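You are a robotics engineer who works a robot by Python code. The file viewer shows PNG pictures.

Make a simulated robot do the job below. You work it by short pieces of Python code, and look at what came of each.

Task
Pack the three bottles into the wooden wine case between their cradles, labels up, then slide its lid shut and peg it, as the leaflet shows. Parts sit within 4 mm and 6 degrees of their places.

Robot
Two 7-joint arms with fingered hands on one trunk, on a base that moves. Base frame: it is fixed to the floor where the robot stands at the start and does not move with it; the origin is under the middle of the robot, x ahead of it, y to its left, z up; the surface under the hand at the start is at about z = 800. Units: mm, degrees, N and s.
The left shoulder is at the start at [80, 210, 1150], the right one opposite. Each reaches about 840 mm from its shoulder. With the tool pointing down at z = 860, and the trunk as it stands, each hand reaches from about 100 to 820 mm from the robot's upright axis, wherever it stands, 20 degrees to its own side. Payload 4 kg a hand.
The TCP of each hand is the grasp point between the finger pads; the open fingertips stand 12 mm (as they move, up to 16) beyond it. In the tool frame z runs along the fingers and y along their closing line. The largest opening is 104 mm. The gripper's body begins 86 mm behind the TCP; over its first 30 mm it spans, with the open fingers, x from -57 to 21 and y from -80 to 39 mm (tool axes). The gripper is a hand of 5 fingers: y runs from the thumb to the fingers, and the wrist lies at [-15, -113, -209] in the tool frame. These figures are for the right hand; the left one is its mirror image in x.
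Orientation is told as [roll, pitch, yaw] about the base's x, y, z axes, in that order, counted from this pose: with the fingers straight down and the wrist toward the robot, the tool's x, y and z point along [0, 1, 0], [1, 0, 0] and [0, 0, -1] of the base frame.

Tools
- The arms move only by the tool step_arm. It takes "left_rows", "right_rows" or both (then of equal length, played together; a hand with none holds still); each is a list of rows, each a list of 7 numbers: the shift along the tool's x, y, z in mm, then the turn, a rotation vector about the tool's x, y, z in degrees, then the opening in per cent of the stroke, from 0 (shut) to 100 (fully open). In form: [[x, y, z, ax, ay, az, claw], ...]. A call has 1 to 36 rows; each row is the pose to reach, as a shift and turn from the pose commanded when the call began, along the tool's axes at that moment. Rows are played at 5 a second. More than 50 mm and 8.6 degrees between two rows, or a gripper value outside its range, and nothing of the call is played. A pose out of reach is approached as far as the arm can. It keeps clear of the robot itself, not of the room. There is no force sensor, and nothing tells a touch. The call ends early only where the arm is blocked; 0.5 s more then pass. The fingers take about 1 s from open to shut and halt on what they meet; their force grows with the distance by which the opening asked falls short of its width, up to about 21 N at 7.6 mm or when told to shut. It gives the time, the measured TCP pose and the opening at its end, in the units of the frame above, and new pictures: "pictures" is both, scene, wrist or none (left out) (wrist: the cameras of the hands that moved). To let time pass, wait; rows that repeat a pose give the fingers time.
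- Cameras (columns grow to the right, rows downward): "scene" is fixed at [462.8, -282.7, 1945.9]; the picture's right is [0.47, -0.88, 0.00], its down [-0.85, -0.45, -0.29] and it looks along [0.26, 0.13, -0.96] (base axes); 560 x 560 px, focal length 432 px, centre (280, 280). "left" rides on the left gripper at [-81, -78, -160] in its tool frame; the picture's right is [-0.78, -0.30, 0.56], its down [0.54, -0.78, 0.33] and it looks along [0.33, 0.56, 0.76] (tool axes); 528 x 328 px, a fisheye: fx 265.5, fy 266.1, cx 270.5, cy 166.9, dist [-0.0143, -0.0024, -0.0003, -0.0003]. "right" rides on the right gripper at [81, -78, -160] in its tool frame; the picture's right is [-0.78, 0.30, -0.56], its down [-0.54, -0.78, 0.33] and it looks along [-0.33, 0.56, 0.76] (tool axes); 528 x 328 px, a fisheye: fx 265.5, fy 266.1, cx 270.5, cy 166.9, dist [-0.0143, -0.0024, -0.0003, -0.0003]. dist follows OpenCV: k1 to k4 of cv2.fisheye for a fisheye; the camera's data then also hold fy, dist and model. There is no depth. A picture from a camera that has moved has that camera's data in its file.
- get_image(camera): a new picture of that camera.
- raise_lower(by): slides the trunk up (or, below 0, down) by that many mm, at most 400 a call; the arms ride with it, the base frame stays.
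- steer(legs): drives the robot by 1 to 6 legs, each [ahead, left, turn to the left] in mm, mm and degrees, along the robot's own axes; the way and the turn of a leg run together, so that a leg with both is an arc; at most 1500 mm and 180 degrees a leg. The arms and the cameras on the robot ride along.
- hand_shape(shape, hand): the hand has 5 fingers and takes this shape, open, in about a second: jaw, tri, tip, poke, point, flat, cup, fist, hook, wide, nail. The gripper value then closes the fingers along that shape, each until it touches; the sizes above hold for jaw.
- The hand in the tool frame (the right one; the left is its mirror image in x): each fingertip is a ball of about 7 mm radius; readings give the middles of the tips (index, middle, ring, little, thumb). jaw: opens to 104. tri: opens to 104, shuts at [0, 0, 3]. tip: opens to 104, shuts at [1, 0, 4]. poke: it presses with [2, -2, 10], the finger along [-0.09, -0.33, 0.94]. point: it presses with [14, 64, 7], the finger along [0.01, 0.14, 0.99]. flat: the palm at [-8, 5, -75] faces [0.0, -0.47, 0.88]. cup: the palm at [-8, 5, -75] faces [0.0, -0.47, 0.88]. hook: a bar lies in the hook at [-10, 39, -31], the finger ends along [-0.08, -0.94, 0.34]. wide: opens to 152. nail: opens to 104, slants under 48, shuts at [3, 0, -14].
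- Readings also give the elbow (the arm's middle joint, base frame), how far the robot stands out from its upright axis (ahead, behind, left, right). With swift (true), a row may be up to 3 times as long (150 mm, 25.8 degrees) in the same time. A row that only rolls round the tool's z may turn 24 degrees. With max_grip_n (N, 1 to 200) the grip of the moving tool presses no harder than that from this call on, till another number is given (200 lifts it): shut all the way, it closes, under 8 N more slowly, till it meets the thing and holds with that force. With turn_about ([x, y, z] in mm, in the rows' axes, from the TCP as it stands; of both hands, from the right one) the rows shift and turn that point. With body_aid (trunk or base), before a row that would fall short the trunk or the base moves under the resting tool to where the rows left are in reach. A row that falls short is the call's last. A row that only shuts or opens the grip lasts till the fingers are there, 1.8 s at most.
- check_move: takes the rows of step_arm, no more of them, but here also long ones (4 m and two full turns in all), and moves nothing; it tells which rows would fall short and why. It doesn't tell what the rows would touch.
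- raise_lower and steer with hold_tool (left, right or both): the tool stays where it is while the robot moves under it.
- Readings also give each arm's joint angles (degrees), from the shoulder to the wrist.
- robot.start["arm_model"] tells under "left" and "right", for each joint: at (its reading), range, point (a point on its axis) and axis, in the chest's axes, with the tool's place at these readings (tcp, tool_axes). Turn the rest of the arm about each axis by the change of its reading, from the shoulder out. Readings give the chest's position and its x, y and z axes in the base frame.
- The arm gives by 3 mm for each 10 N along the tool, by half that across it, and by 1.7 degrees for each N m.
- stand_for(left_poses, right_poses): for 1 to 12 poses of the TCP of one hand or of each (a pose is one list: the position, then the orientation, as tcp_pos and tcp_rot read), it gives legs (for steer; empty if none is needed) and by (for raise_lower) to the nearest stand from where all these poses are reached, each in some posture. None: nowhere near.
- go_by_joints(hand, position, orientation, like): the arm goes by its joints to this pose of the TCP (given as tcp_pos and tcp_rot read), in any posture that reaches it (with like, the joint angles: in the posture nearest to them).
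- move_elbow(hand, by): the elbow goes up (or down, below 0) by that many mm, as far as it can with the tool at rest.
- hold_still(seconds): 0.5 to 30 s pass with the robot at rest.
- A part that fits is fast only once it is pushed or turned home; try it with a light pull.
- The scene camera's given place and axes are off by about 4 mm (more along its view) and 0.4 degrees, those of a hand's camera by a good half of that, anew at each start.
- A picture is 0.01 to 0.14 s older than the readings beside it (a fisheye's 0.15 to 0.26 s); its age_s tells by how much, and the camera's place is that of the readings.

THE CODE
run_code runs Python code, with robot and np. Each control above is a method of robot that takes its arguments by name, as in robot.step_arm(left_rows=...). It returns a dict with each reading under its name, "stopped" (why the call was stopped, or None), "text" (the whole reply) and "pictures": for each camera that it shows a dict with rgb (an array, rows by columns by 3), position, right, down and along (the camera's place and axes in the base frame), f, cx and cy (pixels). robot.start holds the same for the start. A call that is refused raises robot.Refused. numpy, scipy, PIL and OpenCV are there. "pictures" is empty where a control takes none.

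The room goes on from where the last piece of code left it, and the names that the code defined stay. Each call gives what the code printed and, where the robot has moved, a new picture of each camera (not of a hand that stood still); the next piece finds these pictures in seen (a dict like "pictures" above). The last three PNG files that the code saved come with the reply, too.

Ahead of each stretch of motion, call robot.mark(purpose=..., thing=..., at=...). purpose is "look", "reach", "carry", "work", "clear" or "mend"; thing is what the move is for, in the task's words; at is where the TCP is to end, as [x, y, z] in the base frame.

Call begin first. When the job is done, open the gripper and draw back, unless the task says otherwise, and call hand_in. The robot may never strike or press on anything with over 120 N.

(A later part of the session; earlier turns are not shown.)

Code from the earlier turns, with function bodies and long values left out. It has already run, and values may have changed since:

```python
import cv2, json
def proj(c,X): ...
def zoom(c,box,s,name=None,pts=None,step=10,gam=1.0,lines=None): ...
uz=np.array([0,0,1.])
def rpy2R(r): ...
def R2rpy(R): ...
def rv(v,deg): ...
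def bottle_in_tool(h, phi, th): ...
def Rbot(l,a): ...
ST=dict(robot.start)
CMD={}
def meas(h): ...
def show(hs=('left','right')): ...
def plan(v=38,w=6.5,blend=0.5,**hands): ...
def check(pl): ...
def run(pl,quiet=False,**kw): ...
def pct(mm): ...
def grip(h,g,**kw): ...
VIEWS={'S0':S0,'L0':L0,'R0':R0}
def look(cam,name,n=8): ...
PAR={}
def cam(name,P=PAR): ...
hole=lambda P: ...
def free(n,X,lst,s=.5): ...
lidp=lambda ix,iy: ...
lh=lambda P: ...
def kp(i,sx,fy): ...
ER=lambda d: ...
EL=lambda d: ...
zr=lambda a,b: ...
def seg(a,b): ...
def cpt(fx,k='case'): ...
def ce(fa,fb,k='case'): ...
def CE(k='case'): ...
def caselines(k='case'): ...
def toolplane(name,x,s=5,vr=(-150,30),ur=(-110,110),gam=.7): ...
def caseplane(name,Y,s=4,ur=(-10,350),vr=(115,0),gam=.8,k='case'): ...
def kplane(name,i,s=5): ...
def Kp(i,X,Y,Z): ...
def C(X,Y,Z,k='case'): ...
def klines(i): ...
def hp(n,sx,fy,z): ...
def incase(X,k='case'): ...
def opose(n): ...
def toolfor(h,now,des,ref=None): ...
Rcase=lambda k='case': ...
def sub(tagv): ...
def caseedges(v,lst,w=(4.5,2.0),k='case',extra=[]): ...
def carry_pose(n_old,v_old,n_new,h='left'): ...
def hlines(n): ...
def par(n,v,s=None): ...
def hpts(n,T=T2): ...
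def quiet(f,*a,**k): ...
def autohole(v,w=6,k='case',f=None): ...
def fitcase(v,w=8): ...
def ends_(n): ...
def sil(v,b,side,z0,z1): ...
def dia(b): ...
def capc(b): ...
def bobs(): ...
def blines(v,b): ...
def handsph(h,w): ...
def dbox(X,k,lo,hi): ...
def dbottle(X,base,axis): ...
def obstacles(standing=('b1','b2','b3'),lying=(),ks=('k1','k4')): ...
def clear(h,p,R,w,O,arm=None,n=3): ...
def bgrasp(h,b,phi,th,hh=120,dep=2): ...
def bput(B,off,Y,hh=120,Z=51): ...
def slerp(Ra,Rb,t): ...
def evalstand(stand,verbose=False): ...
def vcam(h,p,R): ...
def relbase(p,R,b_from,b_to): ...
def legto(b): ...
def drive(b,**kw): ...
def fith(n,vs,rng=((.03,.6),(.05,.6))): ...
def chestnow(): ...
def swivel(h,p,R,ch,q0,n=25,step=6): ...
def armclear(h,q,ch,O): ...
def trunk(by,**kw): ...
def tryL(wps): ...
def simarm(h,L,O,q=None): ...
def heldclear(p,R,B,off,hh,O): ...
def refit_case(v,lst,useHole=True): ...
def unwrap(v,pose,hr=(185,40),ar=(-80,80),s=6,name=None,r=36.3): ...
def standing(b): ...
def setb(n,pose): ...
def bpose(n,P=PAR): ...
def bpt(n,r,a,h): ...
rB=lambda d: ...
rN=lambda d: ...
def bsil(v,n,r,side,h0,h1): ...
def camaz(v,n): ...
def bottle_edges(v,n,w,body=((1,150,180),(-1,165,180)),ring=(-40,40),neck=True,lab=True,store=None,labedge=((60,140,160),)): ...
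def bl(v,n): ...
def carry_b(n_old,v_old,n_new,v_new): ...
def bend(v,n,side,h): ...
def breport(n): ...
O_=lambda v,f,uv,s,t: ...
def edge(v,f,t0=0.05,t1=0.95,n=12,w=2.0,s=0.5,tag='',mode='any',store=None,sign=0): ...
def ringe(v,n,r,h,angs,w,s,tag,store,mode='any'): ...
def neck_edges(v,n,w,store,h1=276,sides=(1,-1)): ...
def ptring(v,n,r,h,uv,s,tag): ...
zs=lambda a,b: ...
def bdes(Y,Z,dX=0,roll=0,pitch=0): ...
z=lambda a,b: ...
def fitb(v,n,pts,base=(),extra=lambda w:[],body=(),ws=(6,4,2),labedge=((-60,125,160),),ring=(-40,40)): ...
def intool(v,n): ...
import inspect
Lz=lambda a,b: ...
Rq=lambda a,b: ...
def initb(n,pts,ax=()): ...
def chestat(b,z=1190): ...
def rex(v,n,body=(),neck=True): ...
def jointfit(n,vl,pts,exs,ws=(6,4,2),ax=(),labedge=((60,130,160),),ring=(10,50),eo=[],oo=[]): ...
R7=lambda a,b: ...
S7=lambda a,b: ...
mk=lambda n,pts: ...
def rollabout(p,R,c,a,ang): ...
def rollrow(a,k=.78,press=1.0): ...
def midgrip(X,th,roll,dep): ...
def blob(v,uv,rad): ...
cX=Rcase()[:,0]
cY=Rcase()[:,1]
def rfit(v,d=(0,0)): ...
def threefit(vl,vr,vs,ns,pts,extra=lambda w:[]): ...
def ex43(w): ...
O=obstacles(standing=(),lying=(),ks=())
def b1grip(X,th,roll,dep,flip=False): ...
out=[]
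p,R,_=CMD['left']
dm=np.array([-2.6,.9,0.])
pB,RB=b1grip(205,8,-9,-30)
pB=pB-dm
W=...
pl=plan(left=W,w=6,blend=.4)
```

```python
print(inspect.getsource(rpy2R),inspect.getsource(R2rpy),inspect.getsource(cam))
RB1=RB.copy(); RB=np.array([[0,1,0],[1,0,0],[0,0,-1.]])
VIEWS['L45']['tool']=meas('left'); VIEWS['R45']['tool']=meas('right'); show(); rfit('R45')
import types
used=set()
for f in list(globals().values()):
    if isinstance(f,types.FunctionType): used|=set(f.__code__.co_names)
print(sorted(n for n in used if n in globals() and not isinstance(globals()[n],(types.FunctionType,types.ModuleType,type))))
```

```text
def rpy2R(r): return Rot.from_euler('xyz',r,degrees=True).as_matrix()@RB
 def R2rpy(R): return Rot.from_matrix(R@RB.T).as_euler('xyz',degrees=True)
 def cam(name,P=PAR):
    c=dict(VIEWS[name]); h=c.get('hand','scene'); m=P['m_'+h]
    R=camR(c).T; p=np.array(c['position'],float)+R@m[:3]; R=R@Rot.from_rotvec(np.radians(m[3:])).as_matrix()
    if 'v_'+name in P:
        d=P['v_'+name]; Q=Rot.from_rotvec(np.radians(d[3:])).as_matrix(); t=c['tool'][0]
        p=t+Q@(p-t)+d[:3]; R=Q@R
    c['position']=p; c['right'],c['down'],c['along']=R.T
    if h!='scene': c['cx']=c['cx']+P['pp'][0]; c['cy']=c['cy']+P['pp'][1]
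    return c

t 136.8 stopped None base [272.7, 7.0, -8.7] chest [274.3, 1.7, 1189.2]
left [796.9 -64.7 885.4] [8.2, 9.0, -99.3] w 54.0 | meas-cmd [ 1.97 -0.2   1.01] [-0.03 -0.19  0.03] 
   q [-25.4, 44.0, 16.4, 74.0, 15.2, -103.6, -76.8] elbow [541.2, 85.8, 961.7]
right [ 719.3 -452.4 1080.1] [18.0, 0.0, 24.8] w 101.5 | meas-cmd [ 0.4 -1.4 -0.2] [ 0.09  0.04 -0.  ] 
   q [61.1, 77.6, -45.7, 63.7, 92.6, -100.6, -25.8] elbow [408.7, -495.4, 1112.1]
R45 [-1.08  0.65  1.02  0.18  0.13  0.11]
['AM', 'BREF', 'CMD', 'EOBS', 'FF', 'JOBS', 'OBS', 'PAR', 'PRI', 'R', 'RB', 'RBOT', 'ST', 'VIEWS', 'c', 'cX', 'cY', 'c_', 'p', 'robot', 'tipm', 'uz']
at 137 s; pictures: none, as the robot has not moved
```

```python
def dia(v,n,rad): return (v,'d',blob(v,proj(cam(v),bpt(n,rB,0,127.5)(PAR)),rad))
P45={'qb1':[dia('S45','qb1',4.3),('L45','dr',Lz(803,599)),('L45','db',Lz(882,607)),('L45','dl',Lz(862,693)),('L45','dt',Lz(778,683)),('L45','lb+',Lz(1013,318)),('R45','lb+',R7(415,493)),('R45','lc+',R7(723,360))],
 'q44':[dia('S45','q44',4.3),dia('R45','q44',6),('L45','dt',Lz(549,402)),('L45','dr',Lz(535,470)),('L45','db',Lz(484,467)),('L45','lc+',Lz(730,462)),('R45','lc-',R7(708,611)),('R45','lb-',R7(1046,478))],
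 'qb2':[dia('S45','qb2',4.3),dia('R45','qb2',6.5),('L45','db',Lz(526,111)),('L45','dl',Lz(516,160)),('L45','dt',Lz(470,170)),('L45','lc-',Lz(494,320)),('L45','lb-',Lz(751,70))]}
def ex45(w):
    e=[]
    for n in('q44','qb2'): neck_edges('S45',n,w,e); neck_edges('R45',n,w,e,sides=(1,-1) if n=='q44' else (-1,))
    neck_edges('L45','q44',w+1,e)
    return e
threefit('L45','R45','S45',('qb1','q44','qb2'),P45,ex45); intool('L45','qb1')
zoom(cam('L45'),(100,0,528,328),3.5,'a.png',lines=bl('L45','q44')+bl('L45','qb1')+bl('L45','qb2')+caselines(),gam=.8)
```

```text
L45 q44dt [-0.34  1.2 ]
L45 q44db [-0.86  1.18]
L45 qb2db [ 1.21 -0.46]
[-4.27  2.    1.65  0.16  0.19  0.01] [np.float64(0.7), np.float64(0.7), np.float64(0.9)]
qb1 base [23.03 80.22 49.19] h120 [143.03  80.19  49.21] top [318.03  80.15  49.24] label roll 9.0
q44 base [318.26  -0.12  49.01] h120 [198.26  -0.    48.63] top [23.26  0.17 48.08] label roll 2.1
qb2 base [ 24.94 -79.97  49.25] h120 [144.94 -80.53  48.6 ] top [319.94 -81.34  47.65] label roll -2.1
axis in tool [0.99 0.   0.14] pitch -8.0 label [ 0.13 -0.31 -0.94]
   tip h 176.2  r 44.2 depth -31.1
   tip h 193.5  r 47.0 depth -32.9
   tip h 208.9  r 50.9 depth -39.0
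   tip h 222.6  r 65.2 depth -54.8
   tip h 182.2  r 48.7 depth -32.3
at 137 s; pictures: a.png
```

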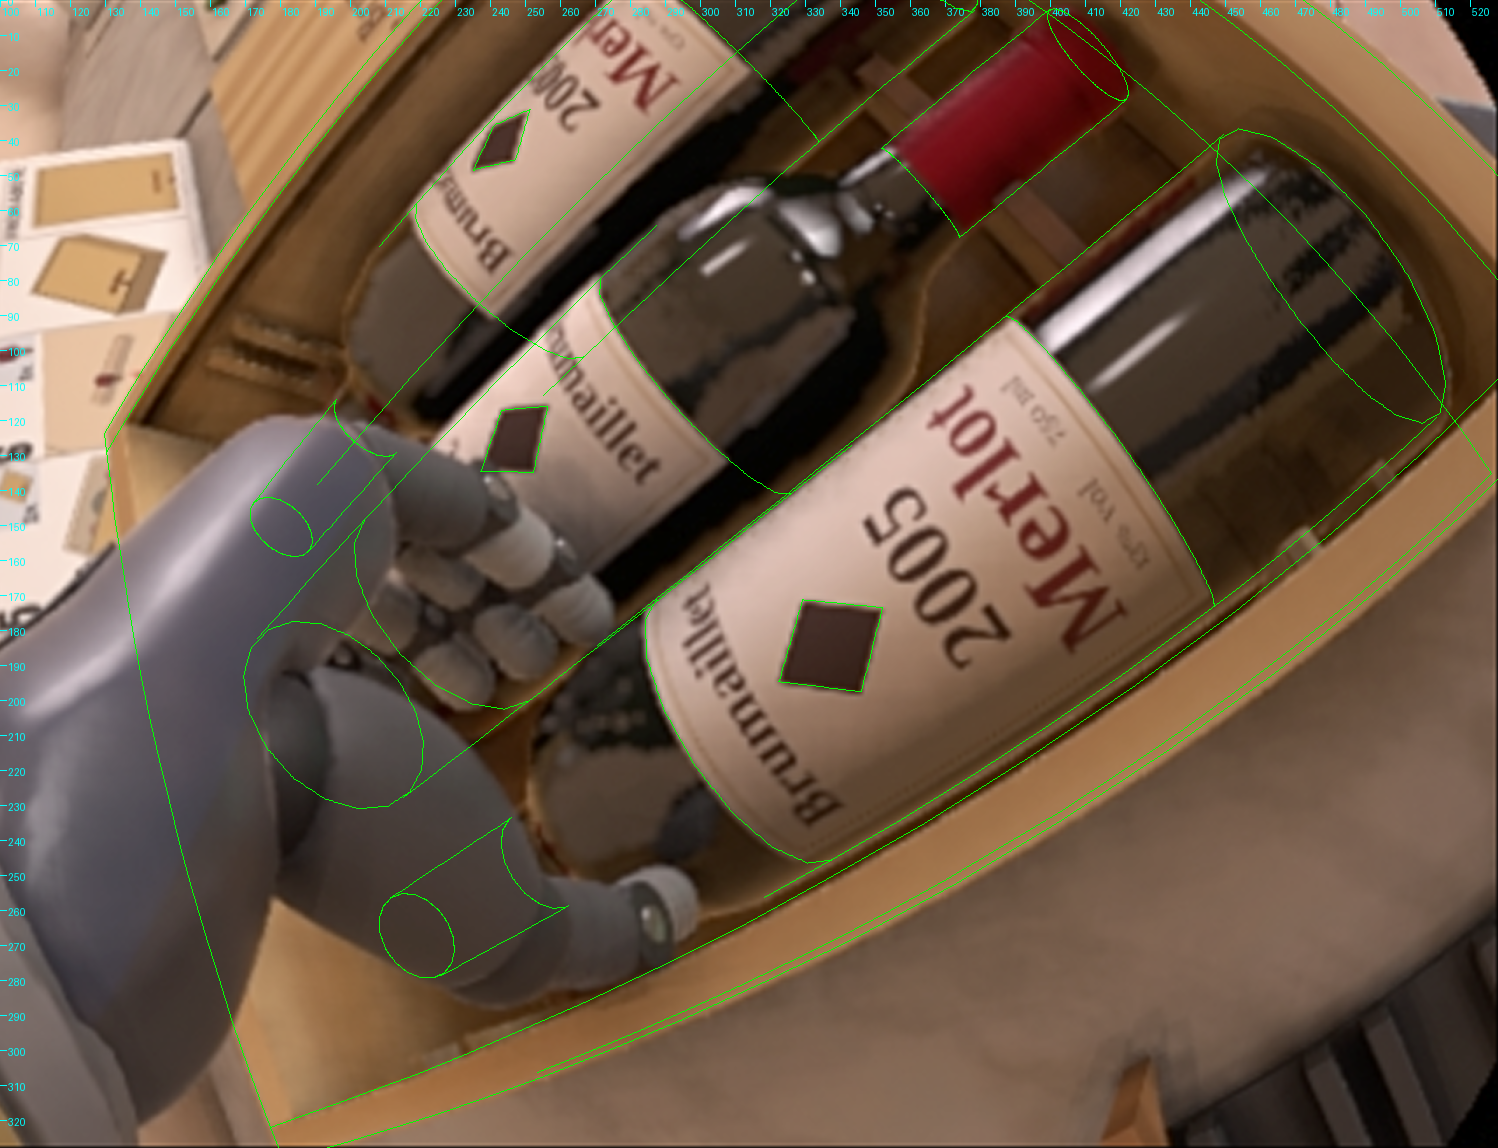

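```python
def lk(v0,v1,box):
    x0,y0,x1,y1=box; g=lambda v:cv2.GaussianBlur(VIEWS[v]['rgb'].astype(np.float32).mean(2),(0,0),.6)
    T=g(v0)[y0:y1,x0:x1].copy(); M=np.array([[1,0,x0],[0,1,y0]],np.float32)
    try: cc,M=cv2.findTransformECC(T,g(v1),M,cv2.MOTION_TRANSLATION,(3,60,1e-5),None,1)
    except Exception as e: return np.array([np.nan]*2),0
    return np.array([M[0,2]-x0,M[1,2]-y0]),cc
for k in range(29,46):
    v='R%d'%k
    if v not in VIEWS: continue
    h,_=lk('R43',v,(36,134,48,146)); a,ca=lk('R43',v,(79,91,90,104)); b,cb=lk('R43',v,(100,143,124,160))
    print(v,'hole',h.round(2),'b1',(a-h).round(2),round(ca,2),'b2',(b-h).round(2),round(cb,2))
```

```text
R29 hole [nan nan] b1 [nan nan] 0.55 b2 [nan nan] 0
R30 hole [ 0.01 -0.15] b1 [0.17 1.02] 0.98 b2 [nan nan] 0
R32 hole [-8.81 -0.49] b1 [11.22 -1.75] 0.57 b2 [ 54.36 -25.13] 0.3
R33 hole [-0.36 -0.06] b1 [ 0.74 -7.53] 0.5 b2 [-15.22   0.66] 0.32
R35 hole [-0.25 -0.04] b1 [0.25 0.48] 0.97 b2 [-0.31 -1.15] 0.95
R36 hole [-0.19 -0.15] b1 [0.25 0.58] 0.97 b2 [-0.37 -1.09] 0.96
R37 hole [ 0.04 -0.09] b1 [0.14 0.54] 0.97 b2 [-0.43 -1.16] 0.96
R38 hole [-0.38 -0.03] b1 [nan nan] 0 b2 [-0.33 -1.21] 0.95
R39 hole [-0.43 -0.02] b1 [0.17 0.04] 0.79 b2 [-0.33 -1.07] 0.93
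R40 hole [-0.34 -0.06] b1 [0.21 0.33] 0.91 b2 [-0.32 -1.01] 0.94
R41 hole [-0.26 -0.09] b1 [0.23 0.24] 0.99 b2 [ 0.04 -0.07] 0.99
R42 hole [ 0.29 -0.03] b1 [-0.08  0.16] 0.99 b2 [-0.05  0.12] 0.99
R43 hole [0. 0.] b1 [0. 0.] 1.0 b2 [0. 0.] 1.0
R44 hole [0.07 0.08] b1 [-0.14 -0.33] 0.98 b2 [0.07 0.17] 0.98
R45 hole [-0.04  0.04] b1 [-0.11 -0.45] 0.97 b2 [0.11 0.21] 0.99
at 137 s; pictures: none, as the robot has not moved
```

```python
p,R,_=CMD['left']; dm=meas('left')[0]-p+PAR['v_L45'][:3]; c=C(205,80.2,49.2)-dm
print('axis in tool',R.T@(c-p))
p1,R1=rollabout(p,R,c,cX,-3); p1=p1+R1[:,1]*(R.T@(c-p))[1]+R1[:,2]*1.0
run({'left':[(p1,R1,pct(47)),(p1+R1[:,2]*2,R1,pct(36)),(p1+R1[:,2]*5,R1,0)]},max_grip_n=14); print(ST['left_fingertips'])
p2=p1+R1[:,2]*5
L=[rollabout(p2,R1,c+R1[:,2]*4,cX,a)+(0,) for a in (2,5,8,10.8,12)]
robot.mark(purpose='mend',thing='first bottle',at=[float(x) for x in L[-1][0]])
run({'left':L}); print(ST['left_fingertips'])
look('left','L46'); look('right','R46'); look('scene','S46'); par('v_L46',PAR['v_L45'].copy(),[2,2,2,.25,.25,.25]); rfit('R46')
setb('qb1',bdes(80.2,49.2,dX=-.5))
zoom(cam('L46'),(100,0,528,328),3.5,'a.png',lines=bl('L46','q44')+bl('L46','qb1'),gam=.8)
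zoom(cam('R46'),(20,40,250,200),7,'b.png',lines=bl('R46','q44')+bl('R46','qb1'),gam=.7)
zoom(cam('S46'),(190,190,380,380),7,'c.png',lines=bl('S46','qb1'),gam=.8)
```

```text
axis in tool [-4.68  1.35 35.54]
t 137.9 stopped None base [272.7, 7.0, -8.7] chest [274.2, 1.1, 1189.9]
left [795.2 -63.6 883.1] [8.5, 6.0, -99.4] w 45.3 | meas-cmd [-0.74 -0.1   4.58] [-0.08 -0.49 -0.1 ] 
   q [-24.8, 42.9, 17.9, 74.6, 17.8, -102.6, -78.0] elbow [539.1, 91.5, 956.4]
[[-6.1, 29.8, 3.7], [10.4, 30.2, 3.5], [28.2, 27.6, 1.2], [43.5, 27.9, -12.6], [-0.3, -28.1, 2.3]]
t 139.5 stopped None base [272.7, 7.0, -8.7] chest [273.7, 1.4, 1189.9]
left [795.3 -71.6 884. ] [8.6, 17.0, -99.5] w 36.2 | meas-cmd [ 0.48 -1.27  6.96] [-1.08 -0.4  -0.32] 
   q [-26.9, 46.1, 11.6, 71.0, 9.1, -103.4, -73.9] elbow [543.6, 80.5, 967.0]
[[-6.7, 26.1, 3.3], [11.5, 24.5, 4.0], [28.0, 21.1, 1.2], [43.4, 22.8, -13.0], [0.4, -26.4, 3.0]]
R46 [-0.76 -0.72  0.56  0.03  0.14 -0.01]
at 140 s; pictures: scene, left, a.png, b.png, c.png
```

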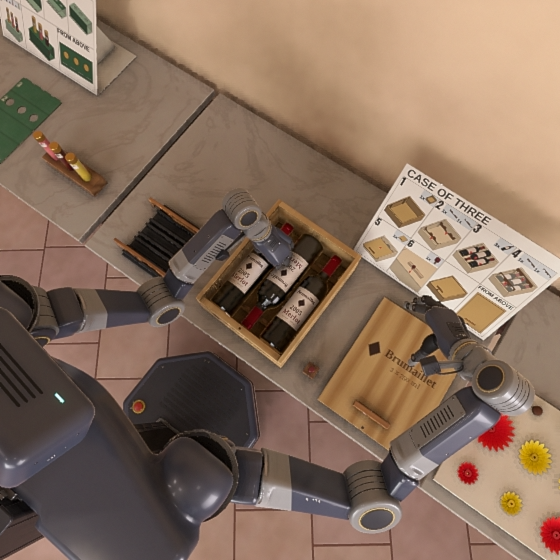

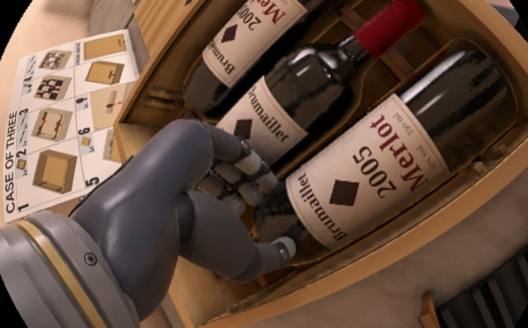

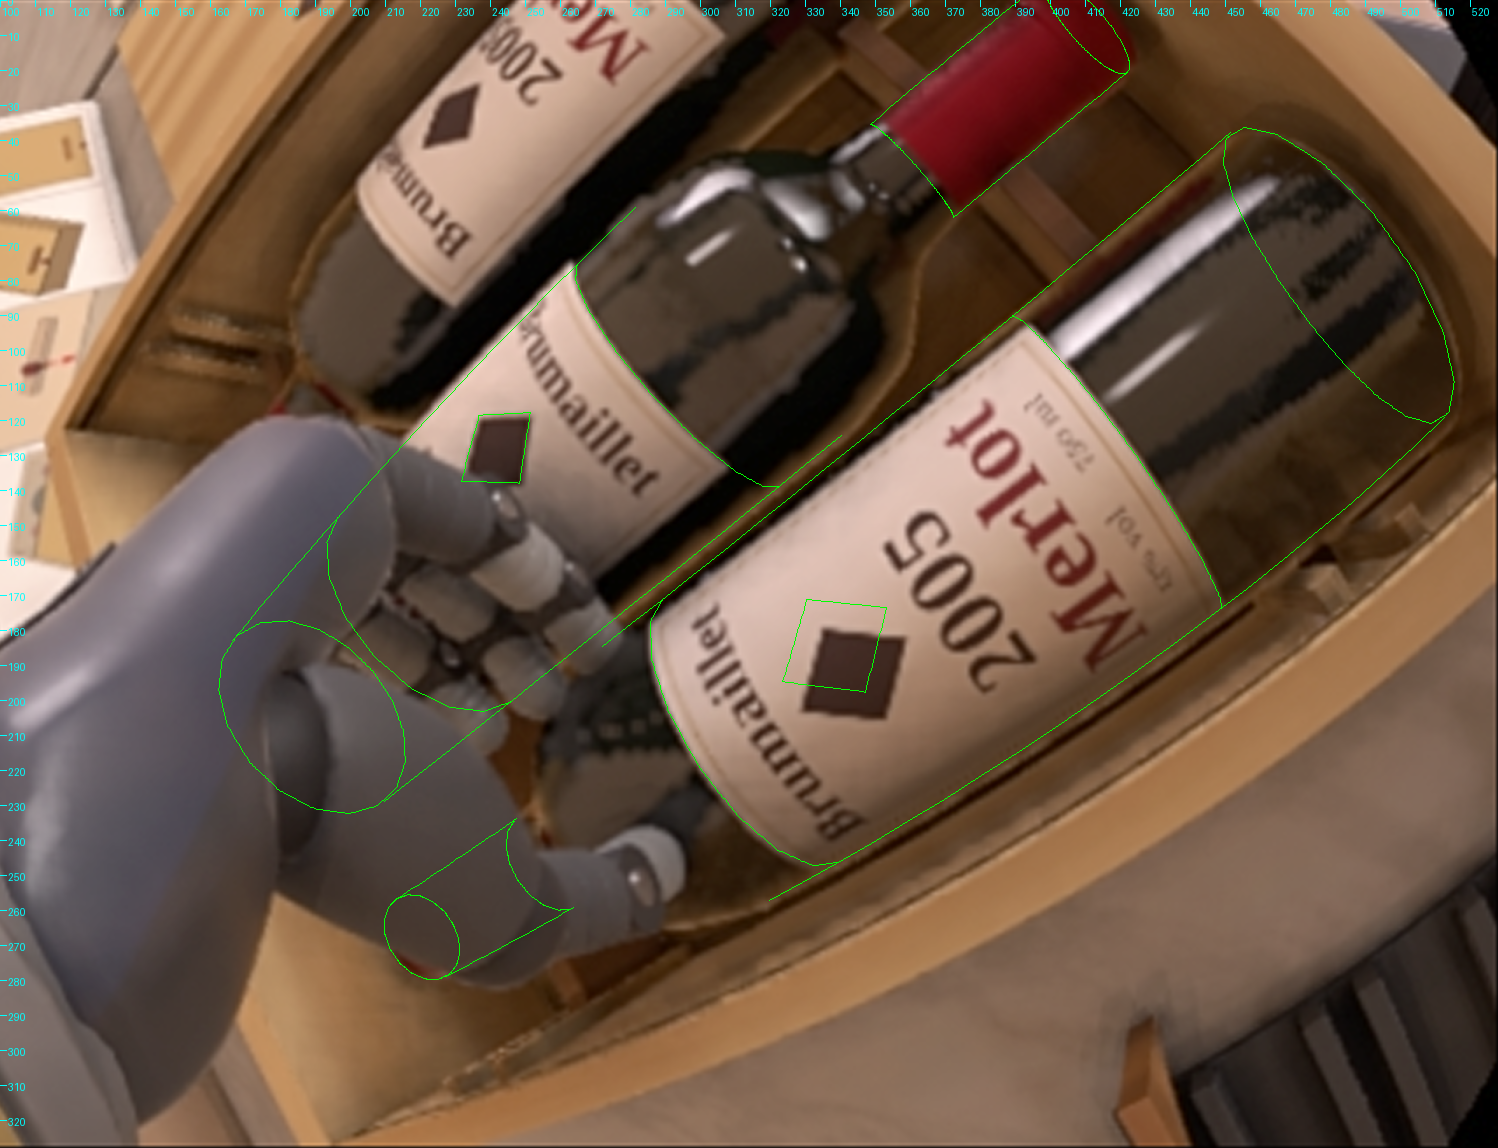

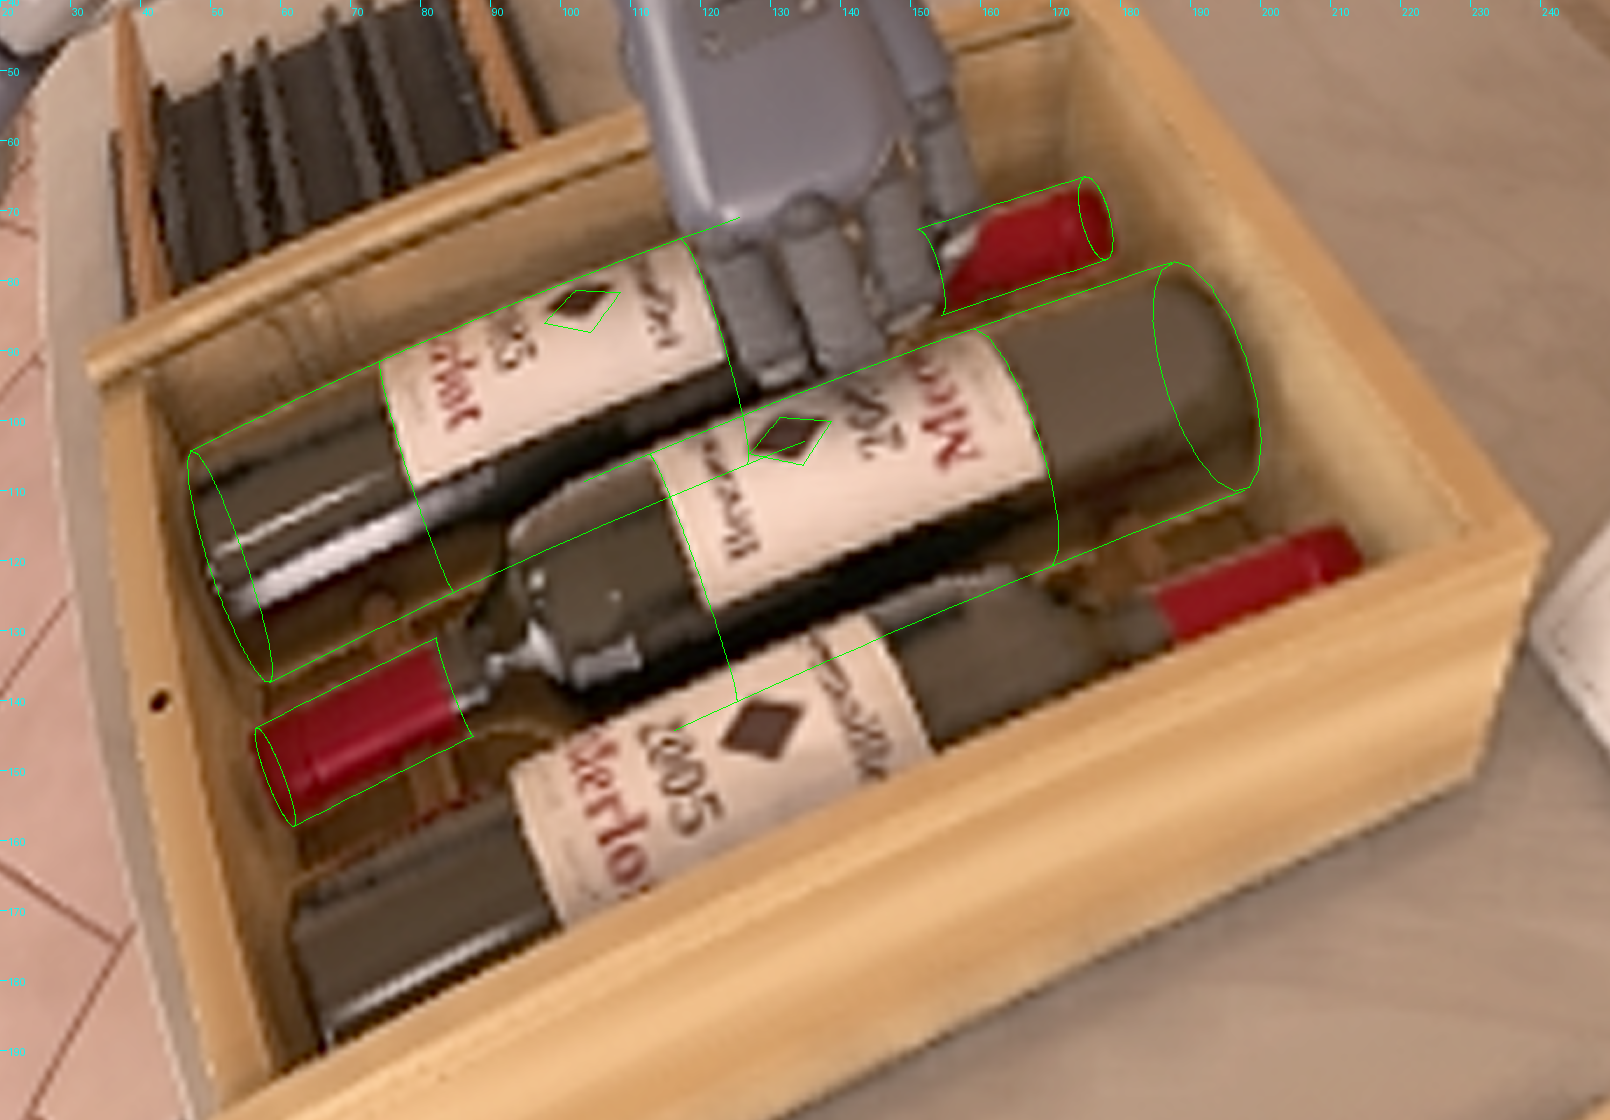

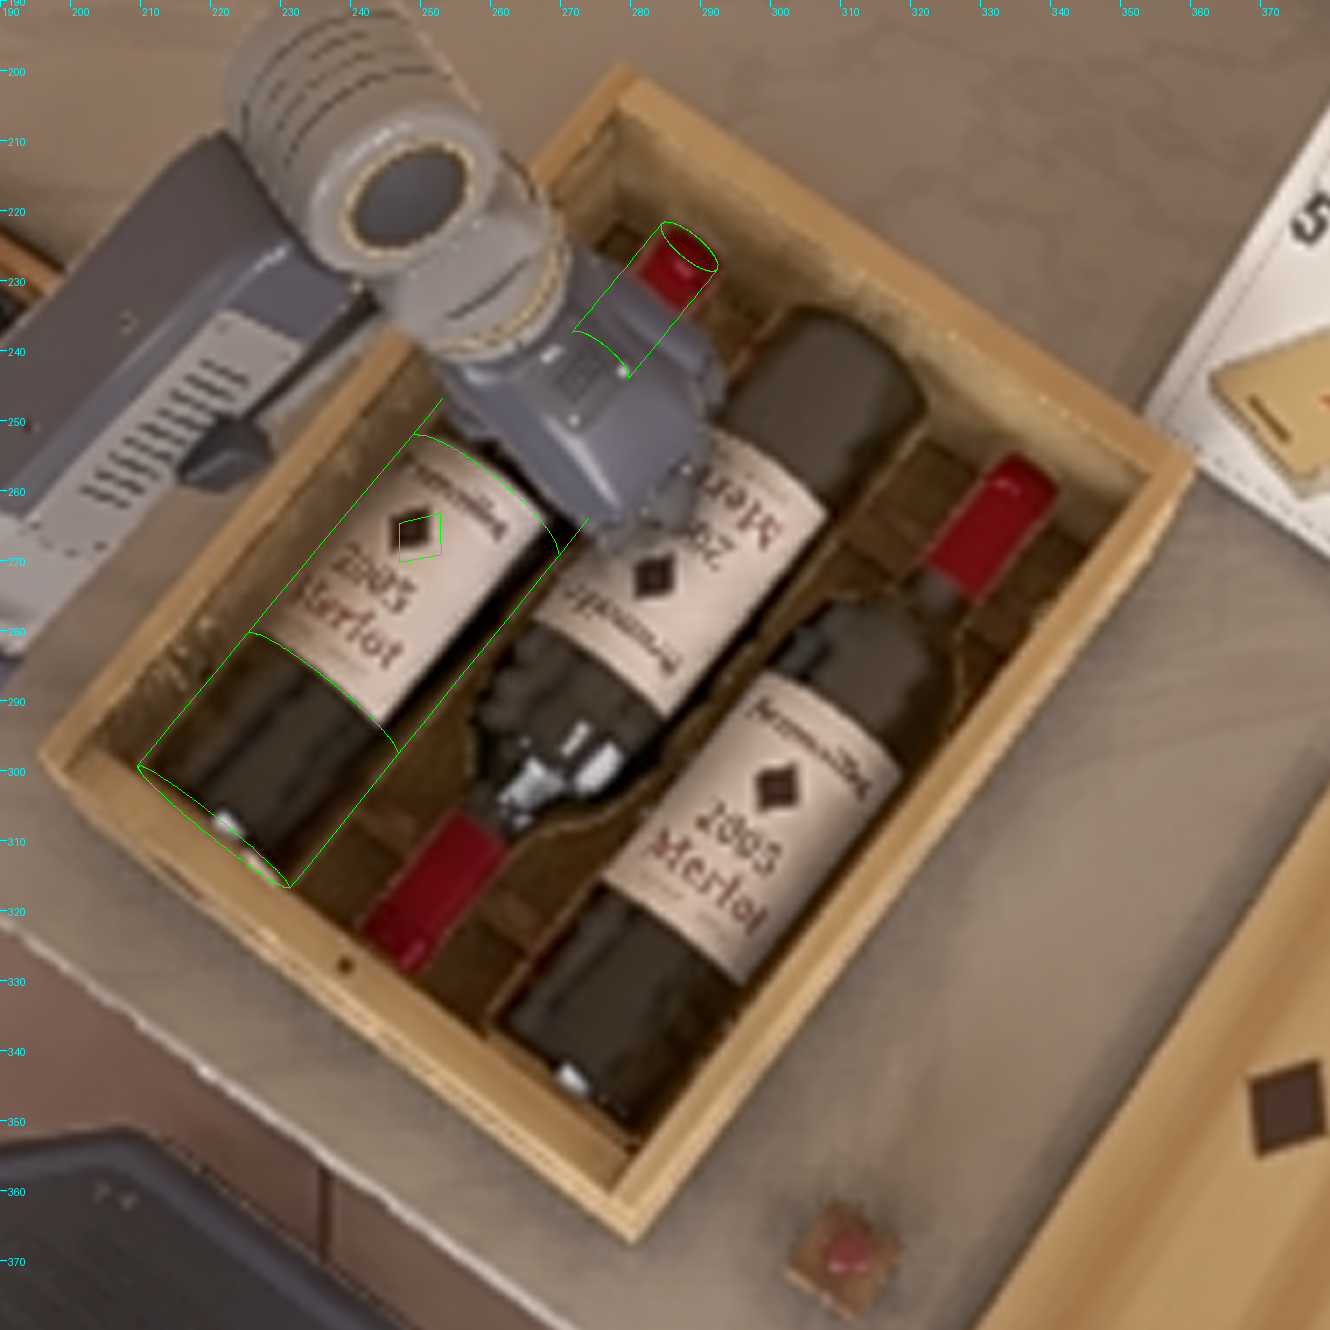

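```python
def drift(vs,ref='R45'):
    for v in vs:
        h,_=lk(ref,v,(36,134,48,146)); h2,_=lk(ref,v,(226,108,244,126)); out=[v,(h.round(2),h2.round(2))]
        for nm,bx,wt in(('b1',(79,91,90,104),.25),('b2',(100,143,124,160),.4),('b3',(116,104,132,124),.45)):
            a,ca=lk(ref,v,bx); out+=[nm,round(float((a-(1-wt)*h-wt*h2)@[.35,.94]),2),round(ca,2)]
        print(*out)
drift(['R44','R45','R46'])
out=[]
for th in (8,12,16,20):
  for dep in (-1,-3):
    for X in (250,253,256):
      for r0 in (-4,-6,-8):
        res=[clear('left',*b1grip(X,th,r0,dep),w,O,n=2) for w in(34,27)]
        pe,Re=b1grip(X,th,r0-12,dep); res.append(clear('left',pe+uz*8,Re,28,O,n=2))
        out.append((min(r[0][0] for r in res),th,dep,X,r0,res))
O.pop('b1',None)
for o in sorted(out,reverse=True)[:6]: print(o)
```

```text
R44 (array([0.07, 0.02], dtype=float32), array([0.1 , 0.07], dtype=float32)) b1 0.23 0.99 b2 -0.01 1.0 b3 0.31 0.97
R45 (array([0., 0.], dtype=float32), array([0., 0.], dtype=float32)) b1 0.0 1.0 b2 0.0 1.0 b3 0.0 1.0
R46 (array([ 0.31, -0.13], dtype=float32), array([0.26, 0.04], dtype=float32)) b1 0.01 0.99 b2 0.1 0.99 b3 -0.28 0.98
(-3.6, 20, -3, 256, -6, [[(-2.8, 'wallL', 23), (-2.5, 'crB', 5)], [(-3.3, 'b1', 0), (-2.3, 'crB', 5)], [(-3.6, 'b1', 0), (-2.8, 'b3', 2)]])
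(-3.6, 16, -3, 256, -6, [[(-2.9, 'crB', 5), (-2.7, 'wallL', 23)], [(-3.4, 'b1', 0), (-2.8, 'crB', 5)], [(-3.6, 'b1', 0), (-2.3, 'b3', 2)]])
(-3.6, 12, -3, 256, -6, [[(-3.2, 'crB', 5), (-2.6, 'wallL', 23)], [(-3.5, 'b1', 0), (-3.1, 'crB', 5)], [(-3.6, 'b1', 0), (-1.9, 'b3', 2)]])
(-3.6, 8, -3, 256, -6, [[(-3.3, 'crB', 5), (-2.6, 'wallL', 23)], [(-3.6, 'b1', 0), (-3.3, 'crB', 5)], [(-3.5, 'b1', 0), (-1.9, 'crB', 5)]])
(-3.7, 8, -3, 256, -8, [[(-3.3, 'crB', 5), (-1.0, 'b1', 0)], [(-3.6, 'b1', 0), (-3.3, 'crB', 5)], [(-3.7, 'b1', 0), (-3.3, 'b3', 2)]])
(-3.8, 12, -3, 256, -8, [[(-3.2, 'crB', 5), (-0.9, 'b1', 0)], [(-3.5, 'b1', 0), (-3.2, 'crB', 5)], [(-3.8, 'b1', 0), (-3.6, 'b3', 2)]])
at 140 s; pictures: none, as the robot has not moved
```

```python
dm=np.array([-2.6,1.4,1.5])
for th,dep,X,r0 in((14,-4,252,-8),(16,-4,251,-8),(16,-5,252,-8),(10,-5,251,-8)):
    print(th,dep,X,r0,[clear('left',*b1grip(X,th,r0,dep),w,O,n=3) for w in(33,26)]); pe,Re=b1grip(X,th,r0-12,dep); print('   ',clear('left',pe+uz*10,Re,26,O,n=2),clear('left',pe+uz*4,Re,32,O,n=2))
pN,RN=b1grip(251,15,-8,-4.5); pN=pN-dm
p,R,_=CMD['left']; CMD['left']=(p,R,pct(42))
W=[(p-R[:,2]*15,slerp(R,RN,.2),pct(42),12),(pN-RN[:,2]*42-cX*8,RN,pct(36),20),(pN-RN[:,2]*16,RN,pct(34),14),(pN,RN,pct(34),7)]
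pl=plan(left=W,w=6,blend=.4); O1=dict(O); O1['b1']=lambda X:dbottle(X,C(23,80.2,49.3),cX)
for p_,R_,g in pl['left']: print(incase(p_+dm).round(),round(g),clear('left',p_+dm,R_,g*1.04,O1,n=3))
CMD['left']=(p,R,0)
```

```text
14 -4 252 -8 [[(-0.2, 'wallL', 23), (0.9, 'crB', 5), (1.0, 'b3', 2)], [(1.0, 'crB', 5), (1.8, 'wallL', 23), (2.5, 'b3', 2)]]
    [(-1.5, 'b3', 2), (3.6, 'crB', 5)] [(-7.1, 'b3', 2), (0.6, 'crB', 10)]
16 -4 251 -8 [[(-0.3, 'wallL', 23), (0.7, 'b3', 2), (2.0, 'crB', 5)], [(1.8, 'wallL', 23), (2.1, 'crB', 5), (2.2, 'b3', 2)]]
    [(-1.8, 'b3', 2), (4.6, 'crB', 5)] [(-7.3, 'b3', 2), (1.4, 'crB', 10)]
16 -5 252 -8 [[(-0.2, 'wallL', 23), (1.3, 'b3', 2), (1.3, 'crB', 5)], [(1.4, 'crB', 5), (1.9, 'wallL', 23), (2.7, 'b3', 2)]]
    [(-1.3, 'b3', 2), (4.5, 'crB', 5)] [(-6.9, 'b3', 2), (1.0, 'crB', 5)]
10 -5 251 -8 [[(0.1, 'wallL', 23), (1.0, 'crB', 10), (2.2, 'b3', 2)], [(1.5, 'crB', 10), (2.1, 'wallL', 23), (3.6, 'b3', 2)]]
    [(-0.6, 'b3', 2), (4.4, 'crB', 5)] [(-6.3, 'b3', 2), (-0.2, 'crB', 10)]
[205.  69.  79.] 40 [(-4.7, 'b1', 20), (-0.8, 'b3', 1), (14.8, 'wallL', 21)]
[205.  67.  88.] 40 [(2.4, 'b1', 20), (5.3, 'b3', 1), (16.6, 'wallL', 21)]
[218.  70.  94.] 37 [(5.7, 'b1', 0), (13.3, 'b3', 0), (13.9, 'wallL', 21)]
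[232.  74.  93.] 34 [(5.3, 'b1', 0), (9.6, 'wallL', 21), (17.8, 'b3', 0)]
[240.  76.  82.] 33 [(0.3, 'b1', 0), (7.7, 'wallL', 22), (13.1, 'b3', 1)]
[246.  77.  72.] 33 [(-3.1, 'b1', 0), (4.6, 'wallL', 22), (8.2, 'b3', 1)]
[248.  78.  64.] 33 [(-4.2, 'b1', 0), (2.7, 'wallL', 23), (5.6, 'b3', 1)]
[250.  79.  58.] 33 [(-4.3, 'b1', 0), (-0.2, 'wallL', 23), (1.9, 'b3', 2)]
[250.  79.  57.] 33 [(-4.2, 'b1', 0), (-0.5, 'wallL', 23), (1.0, 'b3', 2)]
at 140 s; pictures: none, as the robot has not moved
```

```python
pN,RN=b1grip(254,17,-7,-4.5); pN=pN-dm
CMD['left']=(p,R,pct(42))
W=[(p-R[:,2]*16,slerp(R,RN,.2),pct(42),12),(pN+uz*38-cY*4-cX*2,RN,pct(36),20),(pN+uz*15-cY*1.5,RN,pct(35),14),(pN,RN,pct(35),7)]
pl=plan(left=W,w=6,blend=.4)
print([clear('left',p_+dm,R_,g*1.04,O1,n=1)[0] for p_,R_,g in pl['left']])
robot.mark(purpose='mend',thing='first bottle',at=[float(x) for x in pN])
run(pl,max_grip_n=200); print(ST['left_fingertips'])
look('left','L47'); look('right','R47'); look('scene','S47'); par('v_L47',PAR['v_L45'].copy(),[2,2,2,.25,.25,.25]); rfit('R47')
setb('qb1',bdes(80.2,49.2,dX=-.5,roll=9))
zoom(cam('L47'),(100,0,528,328),3.5,'a.png',lines=bl('L47','q44')+bl('L47','qb1')+caselines(),gam=.8)
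zoom(cam('R47'),(20,40,250,200),7,'b.png',lines=bl('R47','q44')+bl('R47','qb1'),gam=.7); drift(['R47'])
```

```text
[(-4.9, 'b1', 20), (1.4, 'b1', 20), (5.3, 'b1', 20), (7.2, 'b1', 0), (7.9, 'wallL', 21), (5.6, 'wallL', 22), (1.5, 'b1', 0), (-0.7, 'b1', 0), (-1.7, 'wallL', 23), (-1.9, 'wallL', 23)]
t 141.8 stopped None base [272.7, 7.0, -8.7] chest [274.6, 1.3, 1189.7]
left [846.1 -69.2 860.6] [17.1, 7.0, -99.3] w 34.5 | meas-cmd [ 2.62 -0.53  2.97] [-0.02 -0.1   0.04] 
   q [-23.0, 43.4, 16.7, 68.1, 16.6, -90.8, -85.7] elbow [542.3, 93.5, 959.7]
[[-5.3, 25.6, 4.0], [10.8, 22.2, 3.1], [27.9, 25.4, 0.8], [42.3, 27.0, -13.0], [-0.3, -24.2, 2.8]]
R47 [-1.11 -0.83  0.93  0.16  0.05  0.14]
R47 (array([0.32, 0.06], dtype=float32), array([0.28, 0.3 ], dtype=float32)) b1 -0.0 0.99 b2 0.18 0.97 b3 -0.29 0.99
at 142 s; pictures: scene, left, a.png, b.png
```

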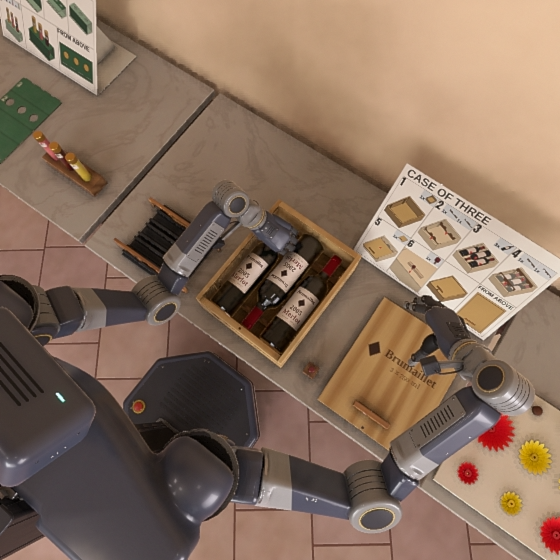

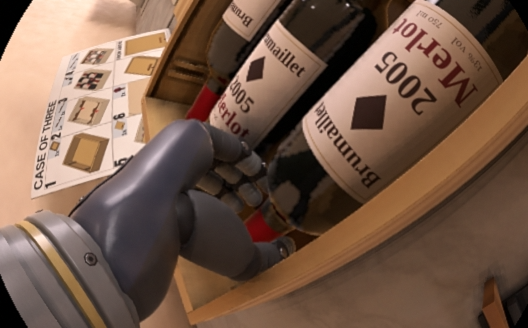

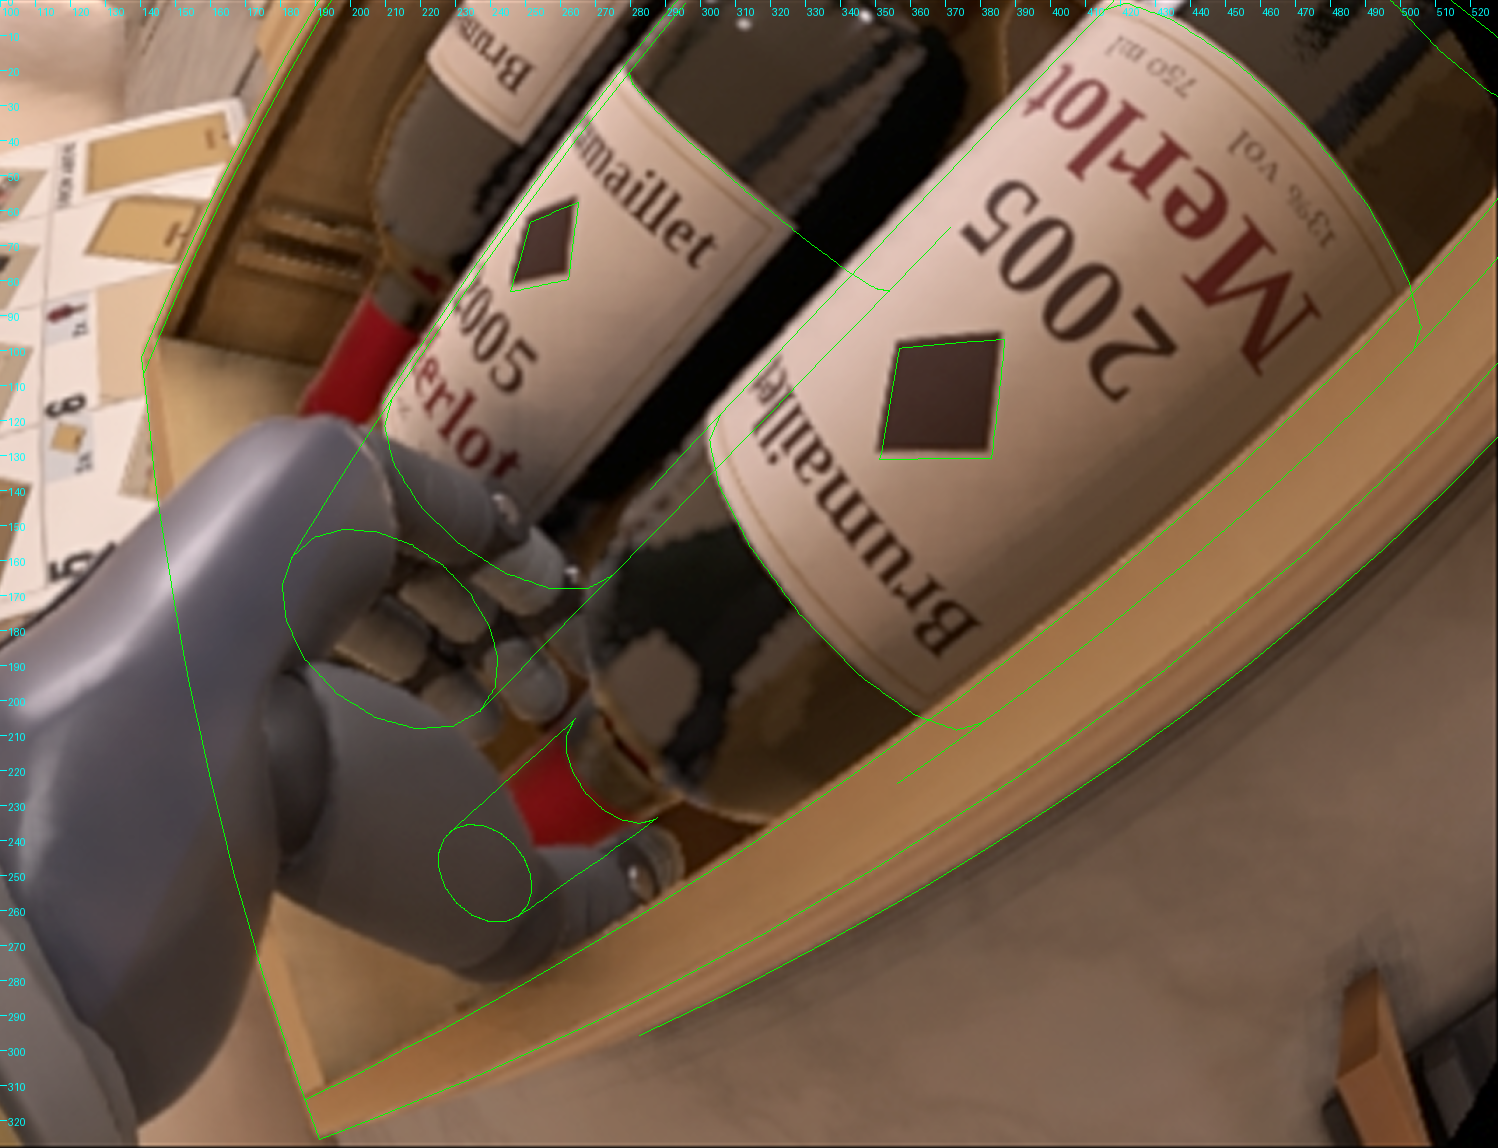

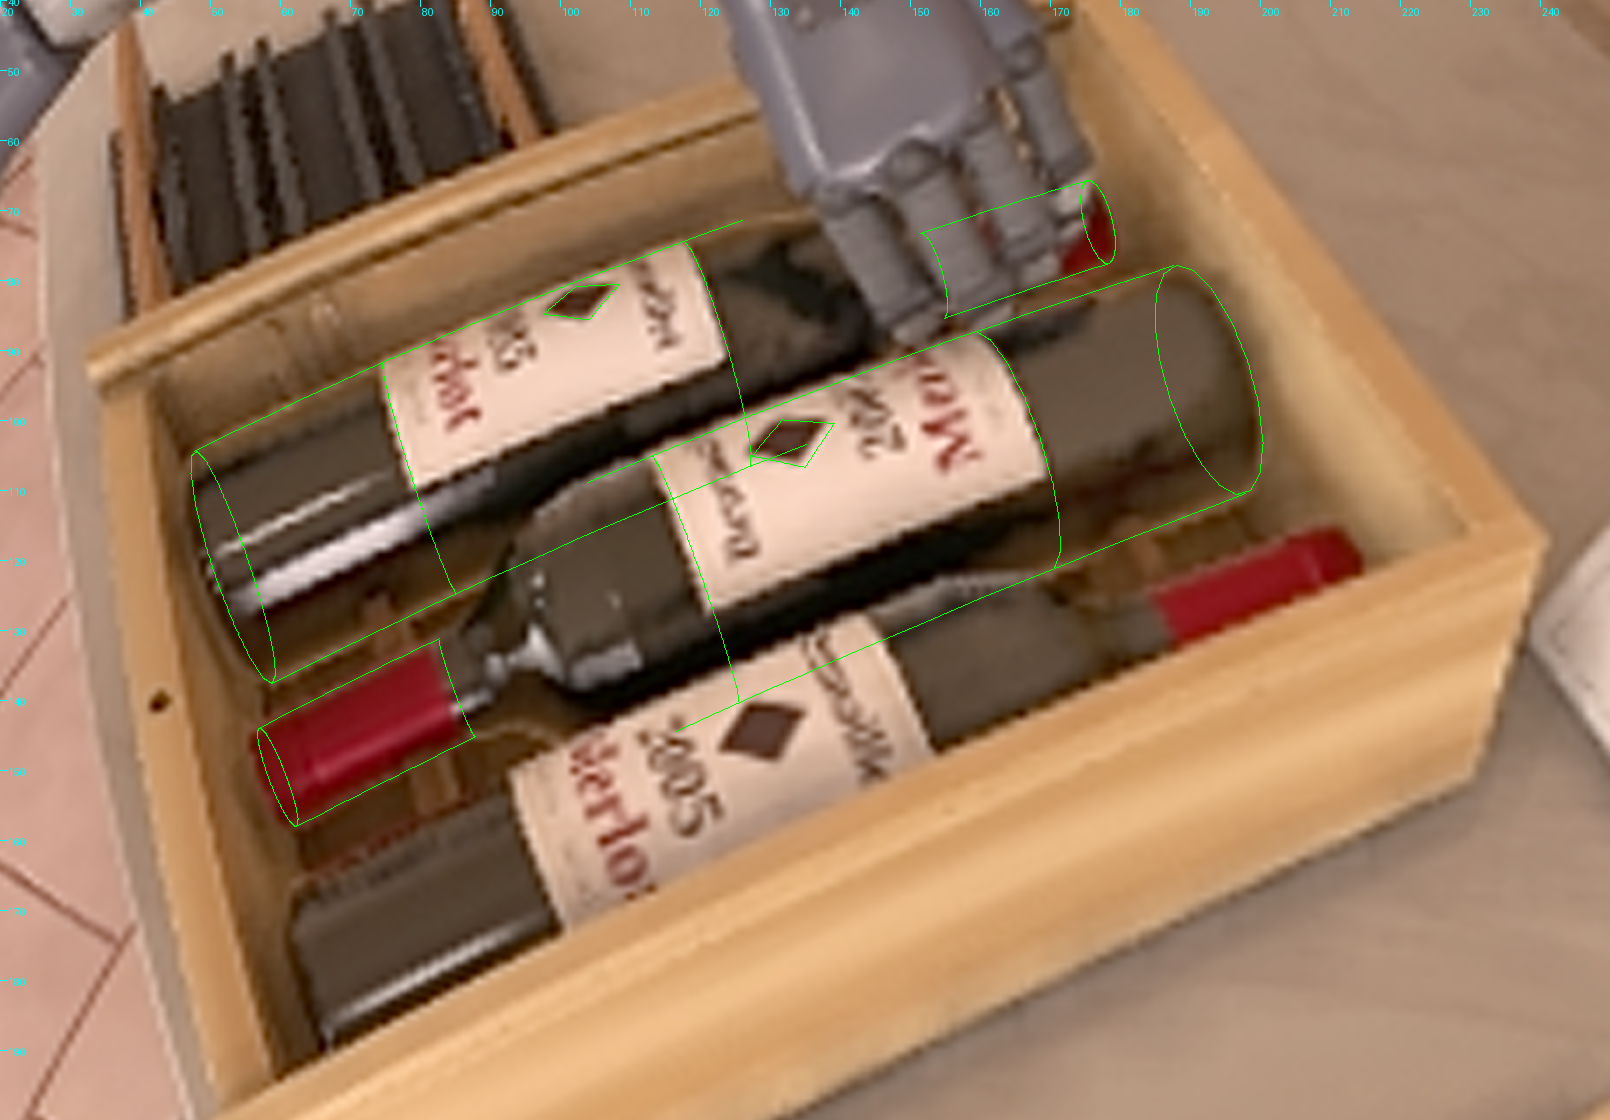

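```python
P47={'qb1':[dia('S47','qb1',4.3),('L47','dr',Lz(896,341)),('L47','db',Lz(1001,331)),('L47','dl',Lz(990,454)),('L47','dt',Lz(878,452)),('R47','lb+',R7(415,493)),('R47','lc+',R7(724,361))],
 'q44':[dia('S47','q44',4.3),dia('R47','q44',6),('L47','dt',Lz(575,196)),('L47','dr',Lz(566,274)),('L47','db',Lz(511,287)),('L47','lc+',Lz(797,227)),('R47','lc-',R7(708,611)),('R47','lb-',R7(1046,478))],
 'qb2':[dia('S47','qb2',4.3),dia('R47','qb2',6.5),('L47','lc-',Lz(522,146))]}
def ex47(w):
    e=[]
    for n in('q44','qb2'): neck_edges('S47',n,w,e); neck_edges('R47',n,w,e,sides=(1,-1) if n=='q44' else (-1,))
    EE=CE('case')
    for nm,t0,t1,m in(('topL',.55,.95,'sat'),('topB',.05,.3,'sat')): edge('L47',EE[nm],t0,t1,mode=m,tag=nm,w=w,store=e)
    return e
threefit('L47','R47','S47',('qb1','q44','qb2'),P47,ex47); intool('L47','qb1')
p,R,_=CMD['left']; dm=meas('left')[0]-p+PAR['v_L47'][:3]; print(dm,incase(p+dm)); print(clear('left',p+dm,R,35,O1,n=5))
print('neck axis in tool',R.T@(C(254,80.2,49)-p-dm))
```

```text
no edge R47 foil
no edge R47 foil
L47 q44db [-1.16  0.41]
[-4.01  1.65  0.9   0.24  0.23 -0.15] [np.float64(0.7), np.float64(0.8), np.float64(1.0)]
qb1 base [22.79 80.02 49.8 ] h120 [142.79  80.01  49.79] top [317.79  79.98  49.76] label roll 8.6
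q44 base [317.53  -0.09  49.68] h120 [197.53  -0.26  49.63] top [22.53 -0.5  49.56] label roll 3.0
qb2 base [ 24.21 -79.97  49.17] h120 [144.21 -80.55  48.81] top [319.2  -81.39  48.28] label roll -2.9
axis in tool [ 0.96 -0.    0.29] pitch -16.9 label [ 0.28 -0.27 -0.92]
   tip h 227.5  r 25.5 depth -4.2
   tip h 242.7  r 23.9 depth -9.7
   tip h 258.4  r 30.2 depth -16.8
   tip h 268.1  r 43.4 depth -34.2
   tip h 232.1  r 25.5 depth -6.8
[-1.39  1.12  3.87] [254.28  79.18  59.26]
[(-1.7, 'wallL', 23), (-0.8, 'b1', 0), (-0.3, 'crB', 5), (3.0, 'b3', 2), (6.0, 'rib', 21)]
neck axis in tool [-3.28  0.24  9.78]
at 142 s; pictures: none, as the robot has not moved
```

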